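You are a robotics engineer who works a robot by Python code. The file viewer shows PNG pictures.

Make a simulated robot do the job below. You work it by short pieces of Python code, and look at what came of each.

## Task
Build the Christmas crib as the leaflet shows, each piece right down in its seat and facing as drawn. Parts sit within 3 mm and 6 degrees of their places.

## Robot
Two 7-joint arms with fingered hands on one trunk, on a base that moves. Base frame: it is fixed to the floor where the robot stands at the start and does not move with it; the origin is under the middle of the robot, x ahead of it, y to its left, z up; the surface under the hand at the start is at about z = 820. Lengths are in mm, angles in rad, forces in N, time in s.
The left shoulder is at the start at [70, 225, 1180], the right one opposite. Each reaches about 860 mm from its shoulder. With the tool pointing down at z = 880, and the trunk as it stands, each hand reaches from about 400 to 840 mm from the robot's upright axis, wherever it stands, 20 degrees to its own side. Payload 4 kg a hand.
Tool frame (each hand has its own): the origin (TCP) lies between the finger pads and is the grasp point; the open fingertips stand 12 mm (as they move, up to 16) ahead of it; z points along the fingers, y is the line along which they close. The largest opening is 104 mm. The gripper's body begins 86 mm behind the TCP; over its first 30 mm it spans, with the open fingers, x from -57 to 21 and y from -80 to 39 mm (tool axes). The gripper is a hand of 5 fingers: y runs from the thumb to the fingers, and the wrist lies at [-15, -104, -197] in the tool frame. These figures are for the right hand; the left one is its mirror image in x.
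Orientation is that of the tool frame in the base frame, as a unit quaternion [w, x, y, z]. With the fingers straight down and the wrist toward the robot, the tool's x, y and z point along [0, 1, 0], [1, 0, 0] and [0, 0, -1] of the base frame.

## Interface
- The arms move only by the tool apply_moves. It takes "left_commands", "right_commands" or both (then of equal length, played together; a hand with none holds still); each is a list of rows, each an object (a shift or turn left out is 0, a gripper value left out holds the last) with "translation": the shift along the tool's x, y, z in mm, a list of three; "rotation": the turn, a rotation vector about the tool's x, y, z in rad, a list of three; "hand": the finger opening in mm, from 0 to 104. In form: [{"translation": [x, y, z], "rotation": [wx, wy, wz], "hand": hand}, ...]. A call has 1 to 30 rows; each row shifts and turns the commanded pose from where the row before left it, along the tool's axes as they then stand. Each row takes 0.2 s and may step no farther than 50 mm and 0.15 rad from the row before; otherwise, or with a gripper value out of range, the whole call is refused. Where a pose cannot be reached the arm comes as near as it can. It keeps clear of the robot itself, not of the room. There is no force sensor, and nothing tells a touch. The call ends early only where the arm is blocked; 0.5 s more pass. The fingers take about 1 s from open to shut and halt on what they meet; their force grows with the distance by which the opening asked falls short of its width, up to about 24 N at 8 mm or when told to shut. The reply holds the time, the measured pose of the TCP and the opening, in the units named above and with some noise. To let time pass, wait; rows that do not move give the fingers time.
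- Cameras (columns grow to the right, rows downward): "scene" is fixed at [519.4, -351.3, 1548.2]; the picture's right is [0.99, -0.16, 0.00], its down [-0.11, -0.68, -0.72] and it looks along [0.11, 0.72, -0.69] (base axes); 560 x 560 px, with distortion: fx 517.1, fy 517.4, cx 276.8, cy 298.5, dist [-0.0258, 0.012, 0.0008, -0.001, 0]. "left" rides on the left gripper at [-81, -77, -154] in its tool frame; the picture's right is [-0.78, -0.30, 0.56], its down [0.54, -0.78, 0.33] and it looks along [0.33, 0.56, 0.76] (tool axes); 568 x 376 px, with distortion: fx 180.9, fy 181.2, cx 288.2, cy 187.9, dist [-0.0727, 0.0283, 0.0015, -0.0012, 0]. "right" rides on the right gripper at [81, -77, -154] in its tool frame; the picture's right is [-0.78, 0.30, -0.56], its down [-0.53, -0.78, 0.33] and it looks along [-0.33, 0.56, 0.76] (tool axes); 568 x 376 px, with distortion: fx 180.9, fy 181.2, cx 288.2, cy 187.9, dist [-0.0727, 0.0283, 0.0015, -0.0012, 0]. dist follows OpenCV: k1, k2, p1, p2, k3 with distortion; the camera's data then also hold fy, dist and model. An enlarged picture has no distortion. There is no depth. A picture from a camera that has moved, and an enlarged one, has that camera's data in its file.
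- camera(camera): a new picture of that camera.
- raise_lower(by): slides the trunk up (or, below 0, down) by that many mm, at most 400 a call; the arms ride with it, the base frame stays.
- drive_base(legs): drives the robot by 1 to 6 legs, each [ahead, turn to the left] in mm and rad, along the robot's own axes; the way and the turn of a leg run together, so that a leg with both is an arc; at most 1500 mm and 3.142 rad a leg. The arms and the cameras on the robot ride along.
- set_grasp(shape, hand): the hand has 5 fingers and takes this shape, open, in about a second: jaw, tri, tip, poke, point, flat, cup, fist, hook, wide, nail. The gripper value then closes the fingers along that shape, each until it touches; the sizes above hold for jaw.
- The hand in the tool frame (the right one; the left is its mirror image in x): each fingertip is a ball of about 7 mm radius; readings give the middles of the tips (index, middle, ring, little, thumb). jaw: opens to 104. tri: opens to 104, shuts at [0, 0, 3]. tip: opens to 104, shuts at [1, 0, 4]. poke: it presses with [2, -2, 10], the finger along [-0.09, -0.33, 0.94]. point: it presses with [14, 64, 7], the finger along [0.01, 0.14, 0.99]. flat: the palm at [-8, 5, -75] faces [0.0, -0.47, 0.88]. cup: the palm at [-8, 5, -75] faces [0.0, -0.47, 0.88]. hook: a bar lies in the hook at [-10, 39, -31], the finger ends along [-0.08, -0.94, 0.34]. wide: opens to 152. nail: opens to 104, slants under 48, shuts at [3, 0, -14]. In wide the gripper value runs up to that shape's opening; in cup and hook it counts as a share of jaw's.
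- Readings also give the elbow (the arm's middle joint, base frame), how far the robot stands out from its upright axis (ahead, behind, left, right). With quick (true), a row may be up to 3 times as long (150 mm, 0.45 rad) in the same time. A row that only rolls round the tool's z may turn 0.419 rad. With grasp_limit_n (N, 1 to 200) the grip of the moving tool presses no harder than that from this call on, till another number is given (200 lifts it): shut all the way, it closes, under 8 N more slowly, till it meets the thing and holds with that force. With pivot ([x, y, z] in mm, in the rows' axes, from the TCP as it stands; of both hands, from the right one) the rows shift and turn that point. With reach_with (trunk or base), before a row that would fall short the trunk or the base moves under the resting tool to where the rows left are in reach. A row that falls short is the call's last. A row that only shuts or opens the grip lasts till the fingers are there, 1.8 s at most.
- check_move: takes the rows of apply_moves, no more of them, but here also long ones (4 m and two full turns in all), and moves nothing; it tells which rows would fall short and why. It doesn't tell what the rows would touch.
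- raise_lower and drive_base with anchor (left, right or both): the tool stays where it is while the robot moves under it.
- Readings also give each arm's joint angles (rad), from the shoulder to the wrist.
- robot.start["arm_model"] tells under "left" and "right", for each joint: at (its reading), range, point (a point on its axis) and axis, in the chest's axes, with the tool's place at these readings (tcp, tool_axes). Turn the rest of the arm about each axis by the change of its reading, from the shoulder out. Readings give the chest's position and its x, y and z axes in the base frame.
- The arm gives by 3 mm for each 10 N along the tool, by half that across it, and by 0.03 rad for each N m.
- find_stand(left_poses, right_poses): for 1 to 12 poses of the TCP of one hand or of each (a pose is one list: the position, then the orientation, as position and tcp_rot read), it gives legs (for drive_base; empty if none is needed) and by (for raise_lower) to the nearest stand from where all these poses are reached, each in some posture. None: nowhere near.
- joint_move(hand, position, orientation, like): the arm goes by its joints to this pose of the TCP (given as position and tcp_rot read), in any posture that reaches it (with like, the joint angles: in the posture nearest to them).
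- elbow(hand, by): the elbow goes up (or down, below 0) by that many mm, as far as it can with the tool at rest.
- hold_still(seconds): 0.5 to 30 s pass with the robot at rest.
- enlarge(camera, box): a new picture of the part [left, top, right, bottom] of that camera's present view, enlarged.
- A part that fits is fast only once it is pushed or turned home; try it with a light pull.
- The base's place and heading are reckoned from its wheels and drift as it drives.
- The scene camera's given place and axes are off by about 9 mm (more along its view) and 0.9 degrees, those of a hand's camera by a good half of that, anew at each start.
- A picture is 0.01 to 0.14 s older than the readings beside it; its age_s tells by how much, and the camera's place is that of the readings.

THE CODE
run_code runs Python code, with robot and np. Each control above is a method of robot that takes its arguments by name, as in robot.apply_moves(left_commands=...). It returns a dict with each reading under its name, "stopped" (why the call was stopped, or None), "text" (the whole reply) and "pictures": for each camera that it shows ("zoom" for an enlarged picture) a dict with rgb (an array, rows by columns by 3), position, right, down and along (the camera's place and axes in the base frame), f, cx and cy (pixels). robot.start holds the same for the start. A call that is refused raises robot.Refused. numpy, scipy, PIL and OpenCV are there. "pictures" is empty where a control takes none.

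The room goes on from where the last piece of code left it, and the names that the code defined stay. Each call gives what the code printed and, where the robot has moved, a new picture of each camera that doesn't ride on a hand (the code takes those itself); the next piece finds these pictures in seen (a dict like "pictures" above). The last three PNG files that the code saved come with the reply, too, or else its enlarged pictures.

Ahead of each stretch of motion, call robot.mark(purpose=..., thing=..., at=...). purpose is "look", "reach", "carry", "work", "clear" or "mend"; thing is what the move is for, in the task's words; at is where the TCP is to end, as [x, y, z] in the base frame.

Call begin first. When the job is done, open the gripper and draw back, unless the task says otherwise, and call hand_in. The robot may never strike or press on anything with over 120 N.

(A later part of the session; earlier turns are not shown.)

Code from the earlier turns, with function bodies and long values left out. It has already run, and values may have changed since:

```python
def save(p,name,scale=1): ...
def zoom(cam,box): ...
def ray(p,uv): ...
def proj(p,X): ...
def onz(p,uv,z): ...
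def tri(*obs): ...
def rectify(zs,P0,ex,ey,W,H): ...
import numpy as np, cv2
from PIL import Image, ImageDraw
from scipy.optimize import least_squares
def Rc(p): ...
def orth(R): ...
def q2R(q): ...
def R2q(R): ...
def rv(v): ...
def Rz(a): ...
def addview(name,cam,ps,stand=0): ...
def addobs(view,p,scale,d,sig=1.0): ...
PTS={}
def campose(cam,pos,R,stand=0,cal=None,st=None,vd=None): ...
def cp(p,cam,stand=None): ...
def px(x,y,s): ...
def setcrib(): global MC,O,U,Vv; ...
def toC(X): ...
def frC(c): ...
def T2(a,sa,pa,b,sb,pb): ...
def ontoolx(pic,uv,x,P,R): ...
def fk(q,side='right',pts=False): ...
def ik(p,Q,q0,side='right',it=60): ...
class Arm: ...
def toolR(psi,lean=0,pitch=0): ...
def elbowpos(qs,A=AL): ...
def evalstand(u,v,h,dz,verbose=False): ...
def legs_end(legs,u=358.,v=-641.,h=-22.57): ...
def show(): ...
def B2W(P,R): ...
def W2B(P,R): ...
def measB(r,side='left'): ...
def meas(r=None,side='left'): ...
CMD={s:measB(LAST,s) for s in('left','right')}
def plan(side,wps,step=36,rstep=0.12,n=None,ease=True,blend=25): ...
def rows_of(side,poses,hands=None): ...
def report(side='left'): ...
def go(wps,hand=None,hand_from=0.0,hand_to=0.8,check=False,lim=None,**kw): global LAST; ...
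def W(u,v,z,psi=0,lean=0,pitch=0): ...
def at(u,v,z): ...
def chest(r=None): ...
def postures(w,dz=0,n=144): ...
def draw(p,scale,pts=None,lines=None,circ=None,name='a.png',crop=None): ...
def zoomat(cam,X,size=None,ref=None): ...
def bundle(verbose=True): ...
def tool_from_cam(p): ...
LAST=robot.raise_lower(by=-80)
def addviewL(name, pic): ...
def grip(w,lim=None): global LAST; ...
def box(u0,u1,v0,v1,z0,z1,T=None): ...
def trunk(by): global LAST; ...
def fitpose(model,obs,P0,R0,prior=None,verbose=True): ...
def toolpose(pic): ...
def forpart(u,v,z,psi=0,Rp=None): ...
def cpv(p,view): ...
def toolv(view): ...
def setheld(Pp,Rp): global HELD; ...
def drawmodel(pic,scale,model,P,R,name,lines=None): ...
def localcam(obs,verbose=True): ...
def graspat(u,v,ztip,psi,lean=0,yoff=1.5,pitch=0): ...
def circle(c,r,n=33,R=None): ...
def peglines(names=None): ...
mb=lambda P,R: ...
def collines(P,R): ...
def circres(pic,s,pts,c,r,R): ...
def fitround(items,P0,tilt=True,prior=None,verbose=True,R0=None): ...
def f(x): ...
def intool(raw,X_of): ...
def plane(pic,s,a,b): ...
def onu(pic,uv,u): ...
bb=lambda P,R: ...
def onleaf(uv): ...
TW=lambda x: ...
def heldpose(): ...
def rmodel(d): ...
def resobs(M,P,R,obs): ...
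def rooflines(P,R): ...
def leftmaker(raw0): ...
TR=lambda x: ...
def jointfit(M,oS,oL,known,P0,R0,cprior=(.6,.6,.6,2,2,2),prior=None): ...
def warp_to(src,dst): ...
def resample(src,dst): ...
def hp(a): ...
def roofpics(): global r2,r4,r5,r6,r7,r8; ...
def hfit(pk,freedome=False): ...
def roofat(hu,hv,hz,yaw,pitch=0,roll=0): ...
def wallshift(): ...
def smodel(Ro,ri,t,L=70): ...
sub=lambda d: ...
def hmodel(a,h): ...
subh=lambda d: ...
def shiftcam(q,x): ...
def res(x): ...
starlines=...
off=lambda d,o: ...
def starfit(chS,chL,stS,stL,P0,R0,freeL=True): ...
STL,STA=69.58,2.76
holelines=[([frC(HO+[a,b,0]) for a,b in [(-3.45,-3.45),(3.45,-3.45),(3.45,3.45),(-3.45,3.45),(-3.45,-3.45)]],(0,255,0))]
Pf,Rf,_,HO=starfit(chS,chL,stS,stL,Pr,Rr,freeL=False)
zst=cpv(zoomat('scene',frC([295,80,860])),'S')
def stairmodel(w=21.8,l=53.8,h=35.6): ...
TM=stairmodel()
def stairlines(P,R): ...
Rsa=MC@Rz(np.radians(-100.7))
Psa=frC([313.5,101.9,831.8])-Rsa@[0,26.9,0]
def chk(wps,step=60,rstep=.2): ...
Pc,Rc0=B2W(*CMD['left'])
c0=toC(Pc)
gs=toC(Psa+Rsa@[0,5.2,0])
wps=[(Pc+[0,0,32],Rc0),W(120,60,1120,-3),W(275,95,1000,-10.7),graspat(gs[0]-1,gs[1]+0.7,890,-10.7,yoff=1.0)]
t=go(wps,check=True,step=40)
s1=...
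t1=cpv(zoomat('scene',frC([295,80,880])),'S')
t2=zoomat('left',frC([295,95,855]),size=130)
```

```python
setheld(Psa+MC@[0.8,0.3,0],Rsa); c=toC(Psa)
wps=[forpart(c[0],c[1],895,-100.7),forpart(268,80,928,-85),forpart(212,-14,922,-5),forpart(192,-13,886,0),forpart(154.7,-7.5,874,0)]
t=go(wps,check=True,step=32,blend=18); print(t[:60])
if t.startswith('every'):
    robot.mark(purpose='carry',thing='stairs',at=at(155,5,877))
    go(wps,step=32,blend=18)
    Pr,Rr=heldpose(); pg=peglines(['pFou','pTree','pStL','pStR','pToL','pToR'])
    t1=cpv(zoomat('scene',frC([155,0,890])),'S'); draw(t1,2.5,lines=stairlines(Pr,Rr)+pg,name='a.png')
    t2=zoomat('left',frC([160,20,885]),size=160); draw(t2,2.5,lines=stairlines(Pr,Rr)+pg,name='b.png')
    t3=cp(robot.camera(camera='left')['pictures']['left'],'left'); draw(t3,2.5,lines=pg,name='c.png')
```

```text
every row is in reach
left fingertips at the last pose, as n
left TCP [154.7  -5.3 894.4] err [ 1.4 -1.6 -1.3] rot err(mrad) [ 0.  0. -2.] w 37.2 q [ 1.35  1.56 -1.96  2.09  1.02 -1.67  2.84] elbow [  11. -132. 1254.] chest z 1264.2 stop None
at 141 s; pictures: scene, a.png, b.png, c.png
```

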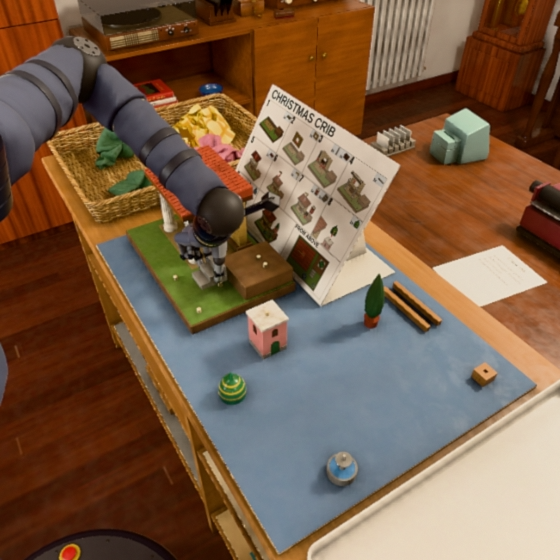

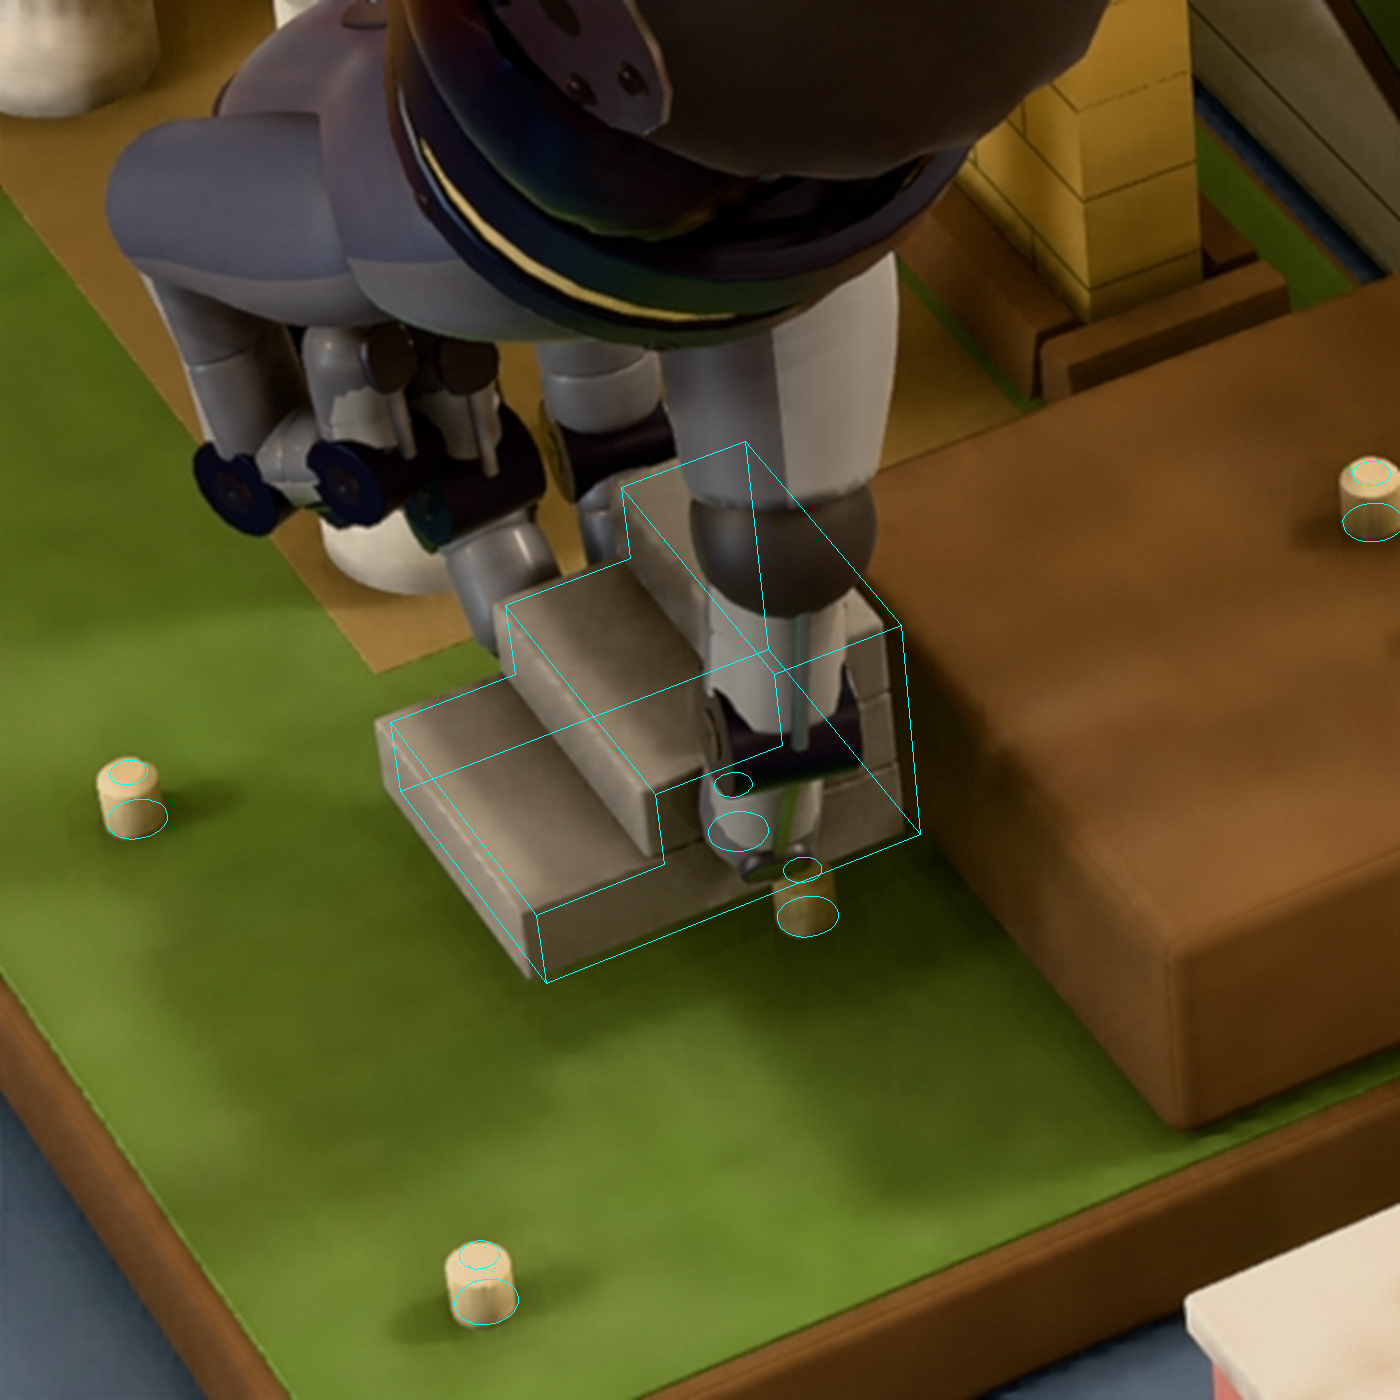

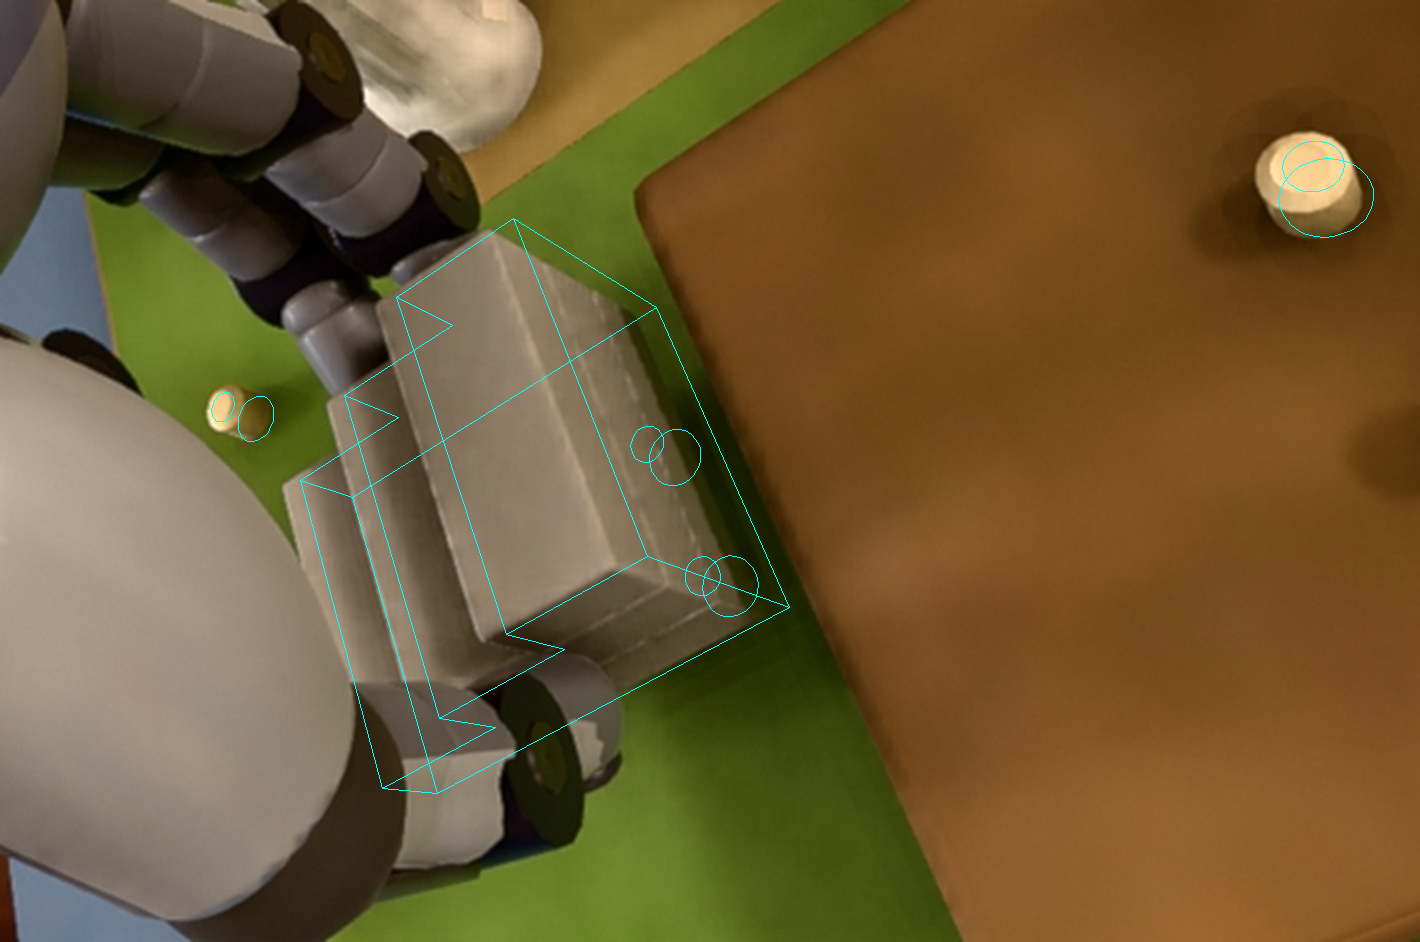

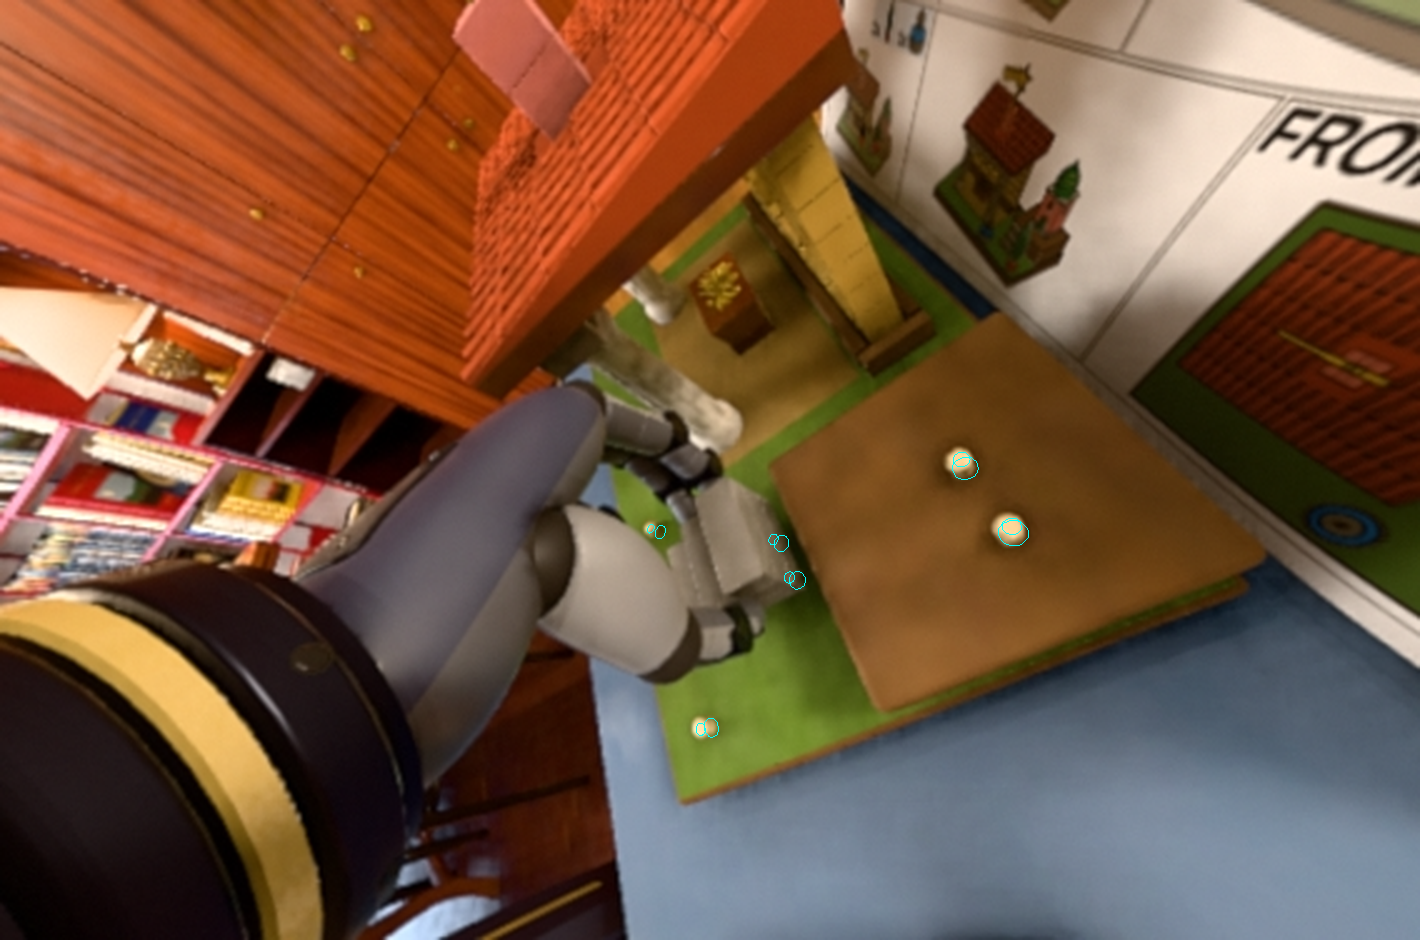

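```python
t4=zoomat('left',frC([185,91,900]),size=95); draw(t4,2.5,lines=pg,name='a.png')
t5=zoomat('left',frC([207,-60,864]),size=95); draw(t5,2.5,lines=pg,name='b.png',crop=(500,300,950,650))
t6=zoomat('left',frC([150,-10,890]),size=95); save(t6,'c.png',2.5)
```

```text
at 141 s; pictures: a.png, b.png, c.png
```

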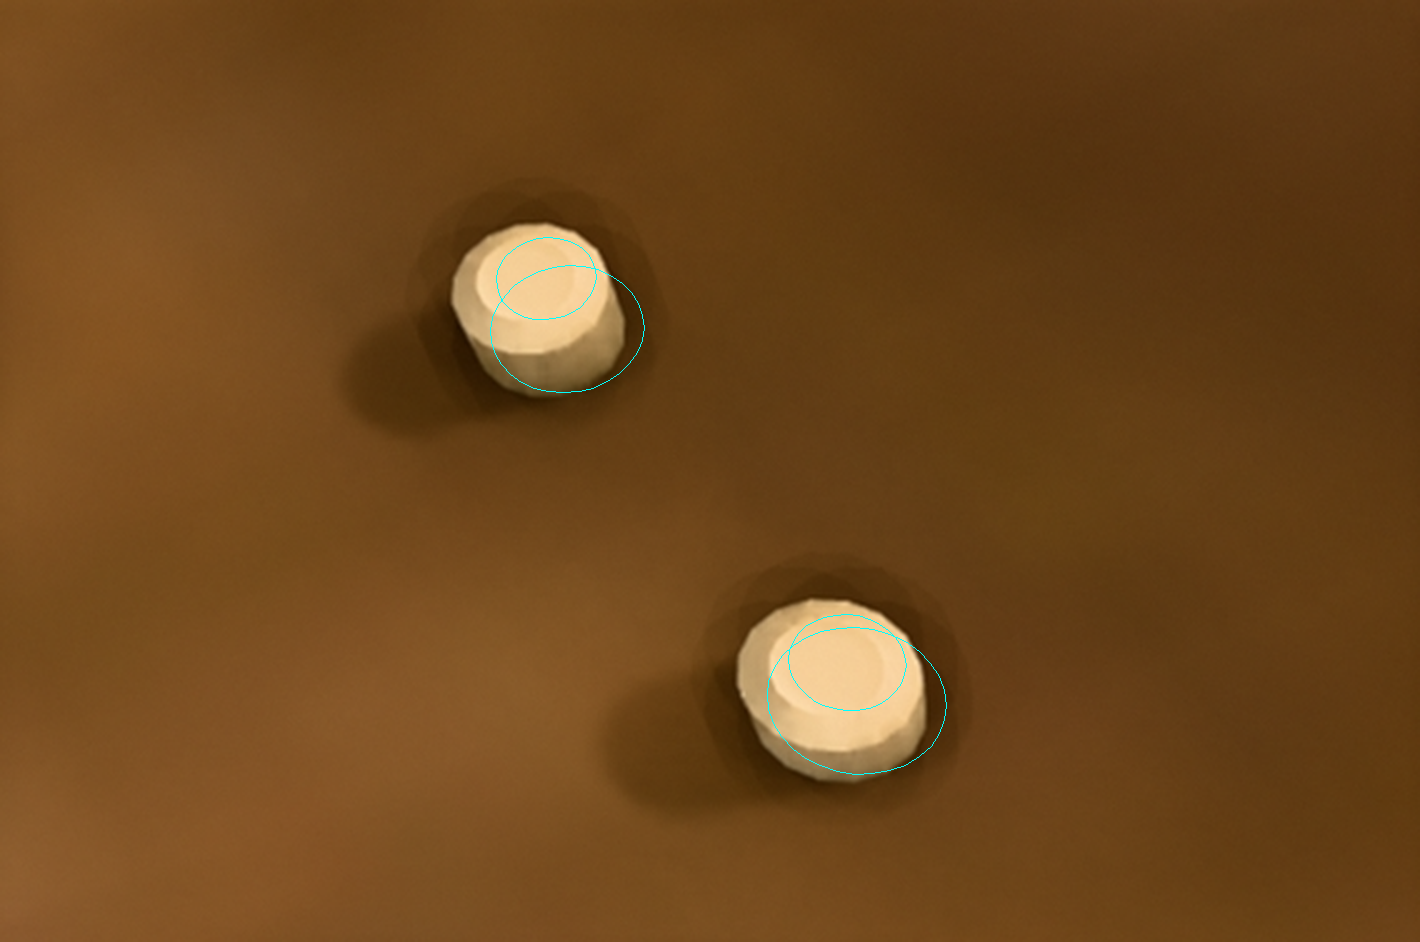

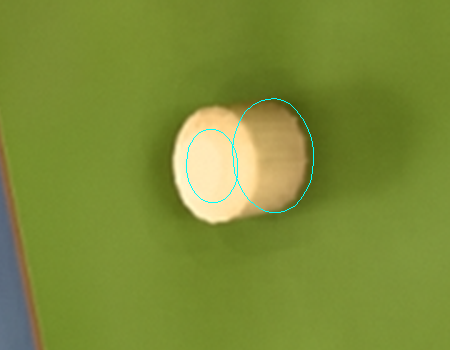

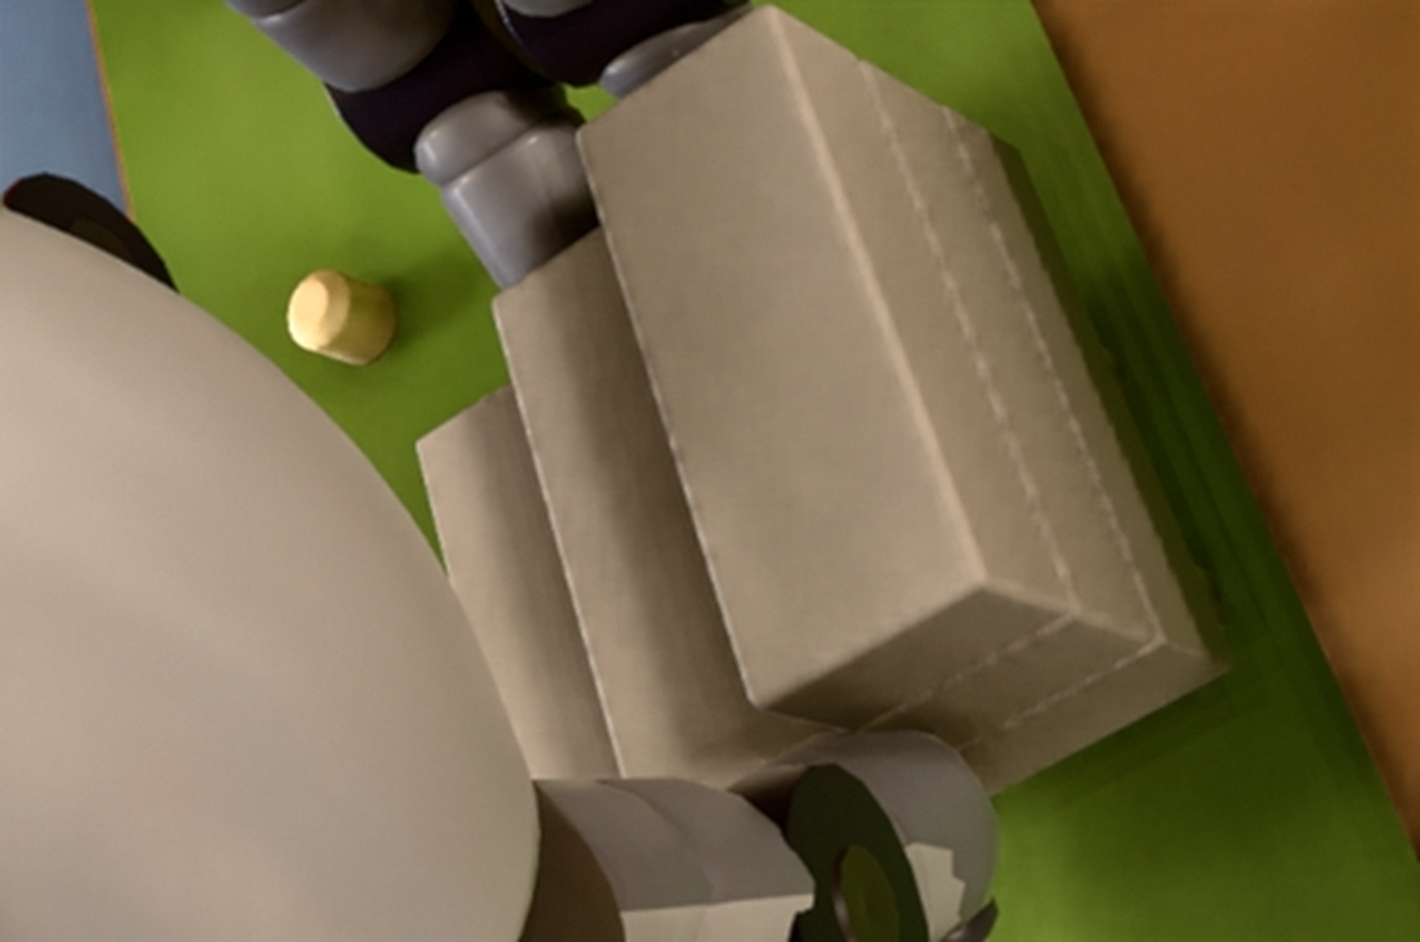

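```python
oS=[(t1,2.5,dict(f1L=(374,723),f0L=(385,790),f1R=(519,910),f0R=(530,980),f2L=(493,607),f2R=(640,791),b1R=(650,859),b3R=(885,621),b0R=(903,829)))]
oL=[(t6,2.5,dict(b3L=(772,3),b3R=(983,581),f3L=(574,131),f3R=(753,708),f2L=(491,298),f1L=(414,443),b0R=(1228,667),b0L=(1017,148)))]
known=[(t4,2.5,dict(pToL=(526,279),pToR=(827,666))),(t5,2.5,dict(pTree=(706,466))),(t6,2.5,dict(pFou=(310,305)))]
Pf,Rf,lc=jointfit(TM,oS,oL,known,Pr,Rr)
mk=leftmaker(t6)
def res(x):
    M=stairmodel(*x[12:15]); P=Pf+MC@x[:3]; R=rv(MC@x[3:6]/1000)@Rf; c=x[6:12]; L=lambda o:[(mk(a,c),b,d) for a,b,d in o]
    return np.r_[resobs(M,P,R,oS+L(oL)),resobs(PTS,np.zeros(3),np.eye(3),L(known)),c/np.array([.6,.6,.6,2,2,2])*.25]
s=least_squares(res,np.r_[np.zeros(12),21.8,53.8,35.6]); print(np.round(s.x,2),np.std(s.fun))
# hill front face from the left camera
for p_ in ((1032,0),(1420,860)): print(np.round(toC(onz(lc(t6),px(*p_,2.5),890.5)),1))
for p_ in ((1182,1130),): print(np.round(toC(onz(t1,px(*p_,2.5),856.5)),1))
print('scene pegs',[np.round(toC(onz(t1,px(*p_,2.5),864.7)),1) for p_ in ((127,772),(479,1254))])
```

```text
pose [155.   -9.6 875.4] [-0.05 -0.68 -0.22] cam [ 0.9  0.3  0.3  0.4 -0.7 -0.5]
[ 0.1 -0.2  0.1  0.1  0.1  0.2 -0.   0.1 -0.4 -0.5 -0.2 -0.1 -0.3  0.3
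 -0.  -0.   0.4  0.5 -0.1 -0.4  0.2 -0.3 -0.2  0.  -0.3  0.  -0.4  0.
 -0.1 -0.   0.7 -0.   0.3  0.3  0.2  0.3 -0.  -0.   0.  -0.3 -0.1  0.3]
[ 1.400e-01 -3.000e-02  5.000e-01  2.040e+00 -7.080e+00  1.000e+00
  9.200e-01  3.200e-01  4.000e-02  3.500e-01 -2.800e-01 -3.200e-01
  2.182e+01  5.357e+01  3.445e+01] 0.18449840686256347
[131.7  28.  890.5]
[196.7  27.9 890.5]
[226.5  29.4 856.5]
scene pegs [array([ 99.9, -60.1, 864.7]), array([207.2, -59.6, 864.7])]
at 141 s; pictures: none, as the robot has not moved
```

```python
x=s.x; TM=stairmodel(*x[12:15]); Pf=Pf+MC@x[:3]; Rf=rv(MC@x[3:6]/1000)@Rf
setheld(Pf,Rf)
go([forpart(154.85,-2.2,872,0),forpart(154.85,-1.8,868,0)],step=5,blend=2)
Pr,Rr=heldpose()
def stairpics():
    global t1,t4,t5,t6
    t1=cpv(zoomat('scene',frC([155,0,890])),'S'); draw(t1,4,lines=stairlines(Pr,Rr)+pg,name='a.png',crop=(600,700,1700,1750))
    t4=zoomat('left',frC([185,91,900]),size=95); a=draw(t4,2.5,lines=pg,name='t.png')
    t5=zoomat('left',frC([207,-60,864]),size=95); b=draw(t5,2.5,lines=pg,name='t.png')
    im=Image.new('RGB',(1420,942)); im.paste(a,(0,0)); im.paste(b.crop((500,300,950,650)),(0,592)); im.save('b.png')
    t6=zoomat('left',frC([150,-7,885]),size=105); draw(t6,2.5,lines=stairlines(Pr,Rr)+peglines(['pFou']),name='c.png')
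    import os; os.remove('t.png')
stairpics()
```

```text
left TCP [155.7   3.  886.7] err [ 2.4 -1.2 -1.1] rot err(mrad) [-2. -6. -4.] w 37.2 q [ 1.33  1.52 -1.96  2.04  1.03 -1.65  2.84] elbow [  18. -123. 1251.] chest z 1264.2 stop None
at 142 s; pictures: scene, a.png, b.png, c.png
```

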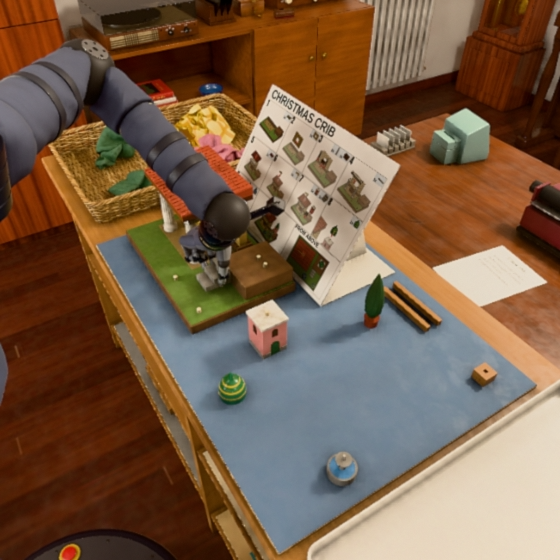

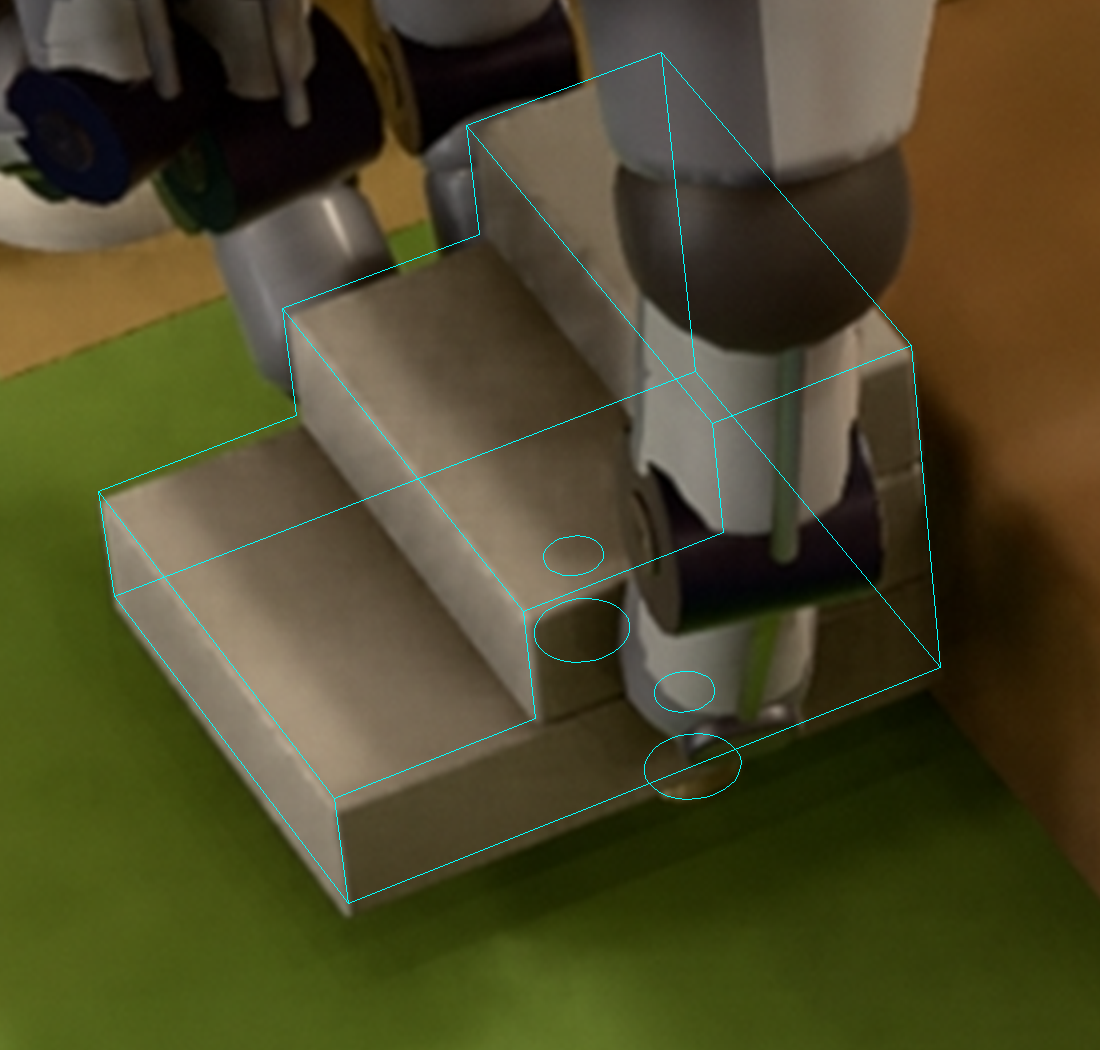

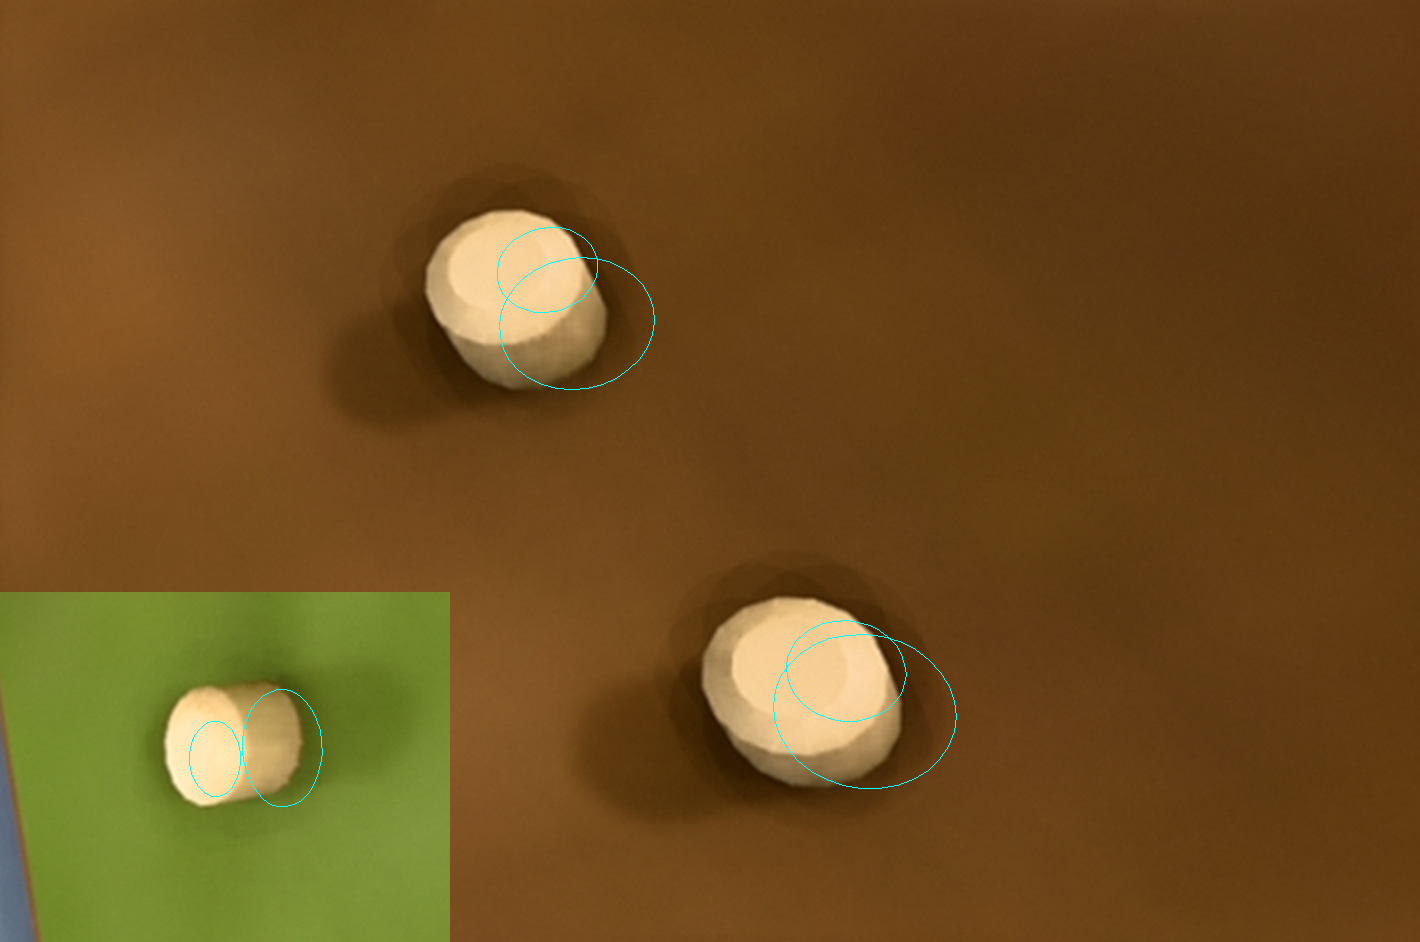

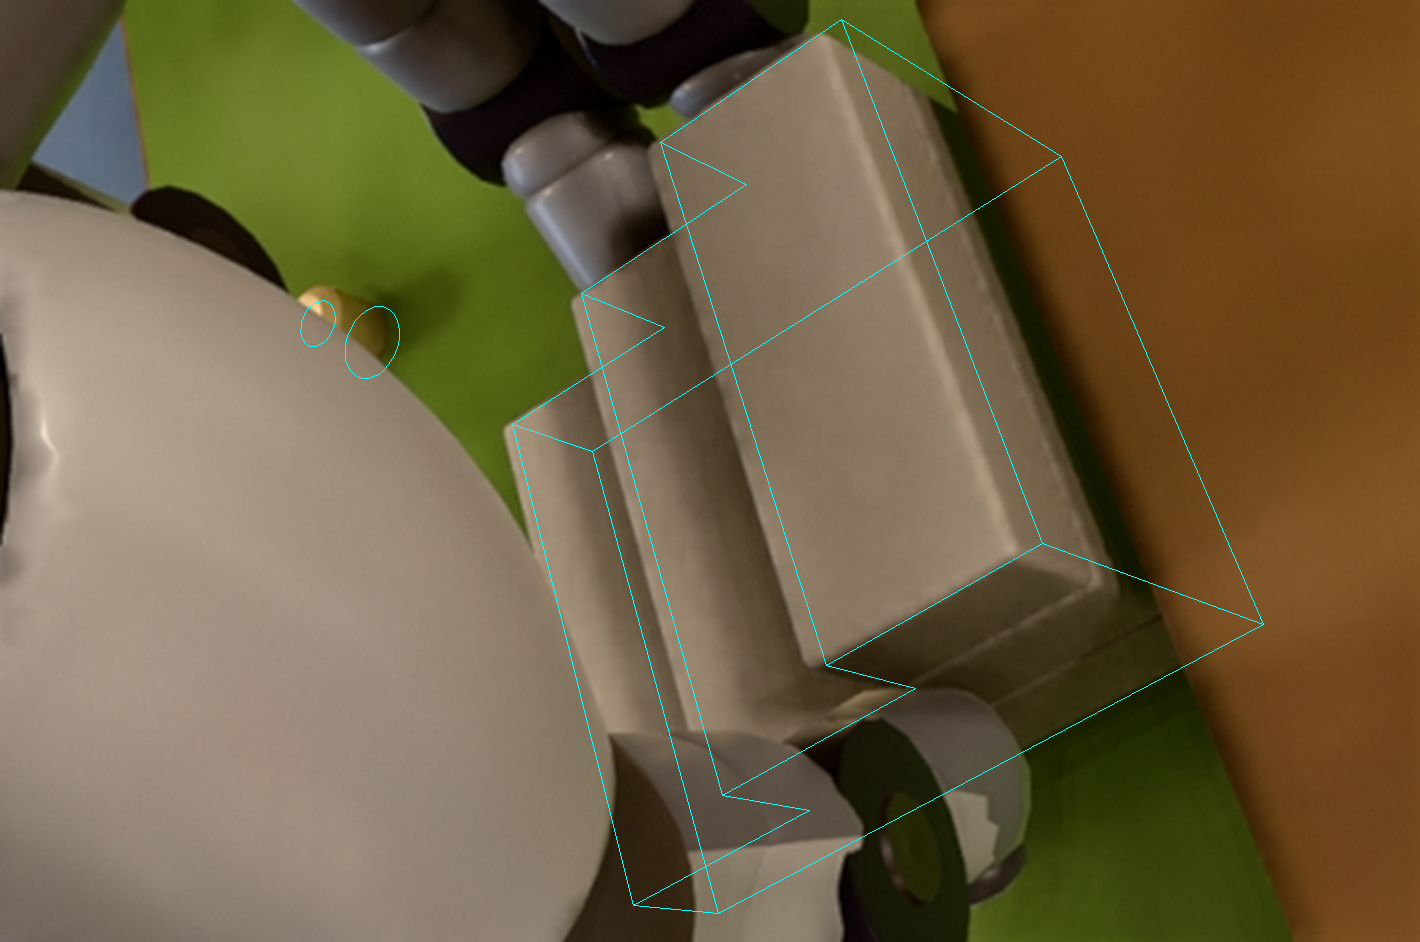

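```python
oS=[(t1,4,off(dict(f1L=(101,496),f0L=(115,603),f1R=(333,799),f0R=(349,916),f2L=(286,314),f2R=(522,612),b1R=(537,723),f3L=(470,131),b3R=(913,348),b0R=(941,677)),(600,700)))]
oL=[(t6,2.5,dict(b3L=(824,31),b3R=(1017,555),f3L=(648,145),f3R=(807,669),f2L=(571,301),f1L=(503,428)))]
known=[(t4,2.5,dict(pToL=(497,268),pToR=(790,663))),(t5,2.5,dict(pTree=(696,453))),(t6,2.5,dict(pFou=(309,311)))]
Pf,Rf,lc=jointfit(TM,oS,oL,known,Pr,Rr)
Pf_,Rf_,lc=jointfit(TM,oS,oL,known,Pr,Rr,cprior=(1.5,1.5,1.5,5,5,5))
for P_,R_ in ((Pf,Rf),(Pf_,Rf_)): print([np.round(toC(P_+R_@[a,9.05,0]),2) for a in (-9.95,9.95)])
```

```text
pose [156.1  -2.1 868.2] [-0.24 -0.57 -0.36] cam [ 1.1 -0.   0.1  0.  -1.1  0.7]
[ 0.1  0.1  0.2  0.1  0.1  0.2 -0.1 -0.6 -0.   0.1  0.1  0.3 -0.1  0.
  0.   0.1  0.   0.3  0.1 -0.1  0.2 -0.2 -0.  -0.3 -0.1  0.2 -0.3  0.
 -0.2 -0.3 -0.3 -0.   0.5  0.1  0.2  0.1  0.2 -0.5 -0.   0.7]
pose [156.   -2.2 868.2] [-0.27 -0.55 -0.34] cam [ 1.3 -0.   0.   0.2 -0.3  1.3]
[ 0.1  0.1  0.2  0.1  0.1  0.2 -0.1 -0.6 -0.   0.1  0.1  0.3 -0.1  0.
  0.   0.1  0.1  0.3  0.1 -0.1  0.2 -0.2 -0.  -0.3 -0.1  0.3 -0.3  0.
 -0.2 -0.3 -0.3 -0.1  0.4  0.1  0.1  0.1  0.2 -0.5  0.   0.7]
[array([146.18,   6.96, 868.08]), array([166.07,   6.84, 868.28])]
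[array([146.15,   6.96, 868.06]), array([166.05,   6.84, 868.25])]
at 142 s; pictures: none, as the robot has not moved
```

```python
setheld(Pf,Rf)
go([forpart(154.9,-1.7,867.0,0),forpart(154.9,-1.7,862.0,0)],n=4,blend=0.5,ease=False)
Pr,Rr=heldpose(); t1=cpv(zoomat('scene',frC([155,0,890])),'S'); draw(t1,4,lines=stairlines(Pr,Rr),name='a.png',crop=(600,700,1700,1750)); print(LAST['left_fingertips'])
```

```text
left TCP [154.7   3.  880.1] err [ 2.4 -1.5 -1.5] rot err(mrad) [-8. -3. -2.] w 37.2 q [ 1.32  1.5  -1.97  2.02  1.03 -1.65  2.85] elbow [  23. -118. 1248.] chest z 1264.2 stop None
[[-9.4, 25.7, 3.5], [9.1, 25.5, 4.3], [25.2, -4.5, -66.2], [37.0, -5.4, -70.6], [-0.5, -28.3, 2.6]]
at 143 s; pictures: scene, a.png
```

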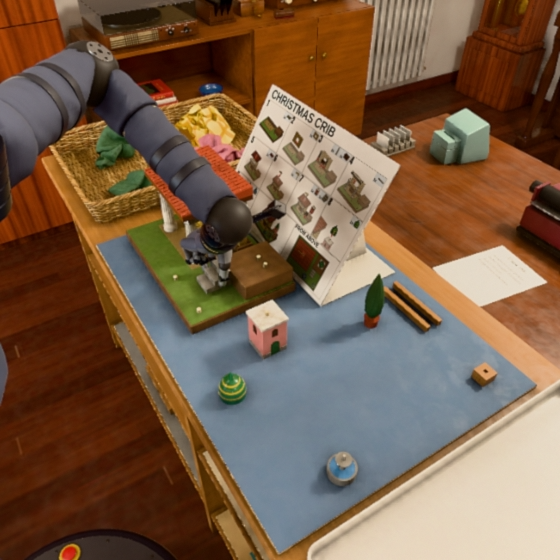

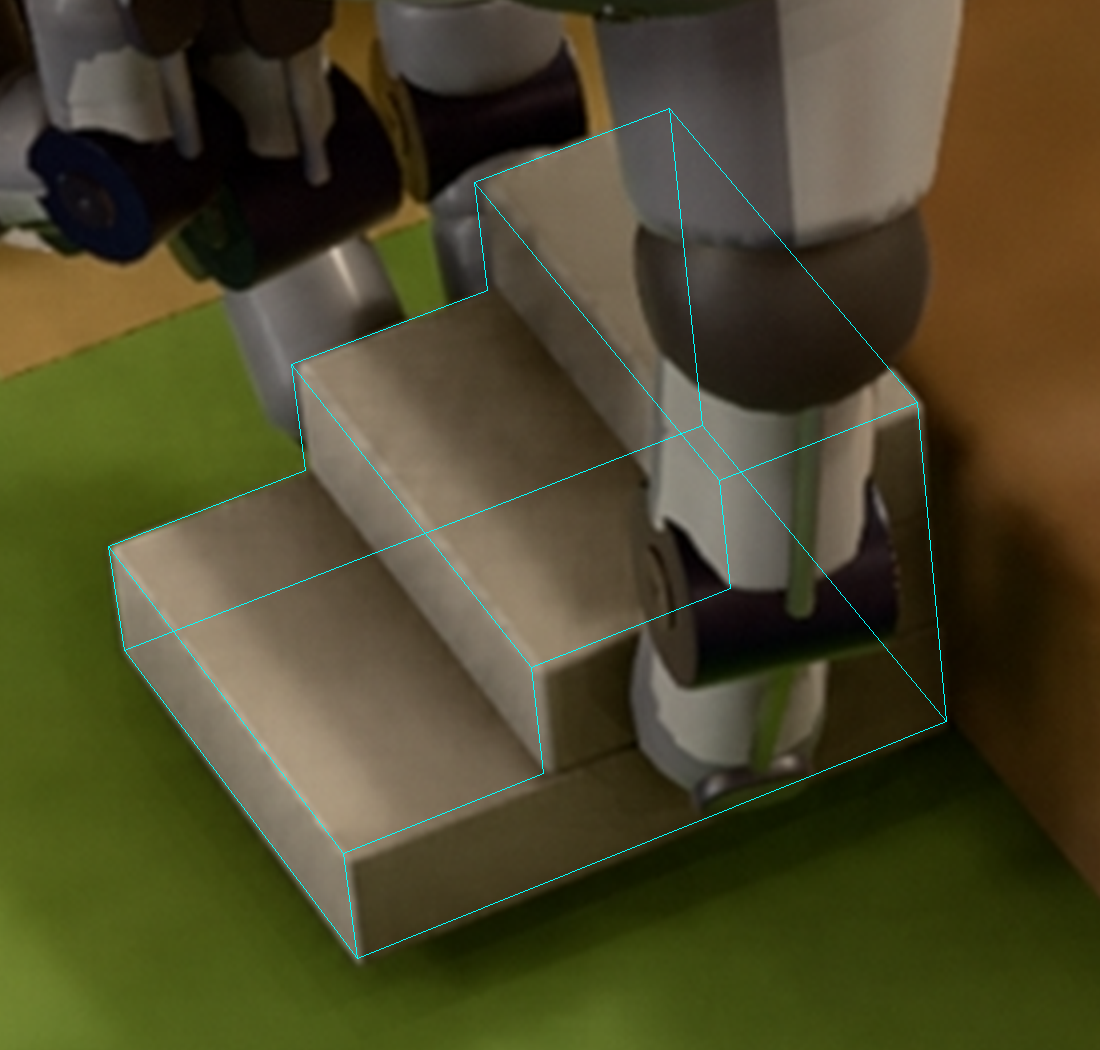

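```python
robot.mark(purpose='work',thing='stairs',at=at(155,4,875))
go([forpart(154.9,-1.7,854.8,0)],n=3,ease=False)
Pr,Rr=frC([154.9,-1.7,856.6]),MC; t1=cpv(zoomat('scene',frC([155,0,890])),'S'); draw(t1,4,lines=stairlines(Pr,Rr),name='a.png',crop=(600,700,1700,1750)); print(LAST['left_fingertips'])
ztw=cpv(zoomat('scene',frC([328,17,875])),'S'); save(ztw,'b.png',2.5)
```

```text
left TCP [153.9   4.1 875.9] err [ 1.6 -0.4  1.5] rot err(mrad) [-6. -4. -2.] w 37.0 q [ 1.31  1.49 -1.97  2.01  1.02 -1.63  2.86] elbow [  29. -116. 1245.] chest z 1264.2 stop None
[[-9.4, 25.7, 3.5], [9.1, 25.5, 4.3], [25.2, -4.5, -66.2], [37.0, -5.4, -70.6], [-0.5, -28.3, 2.6]]
at 144 s; pictures: scene, a.png, b.png
```

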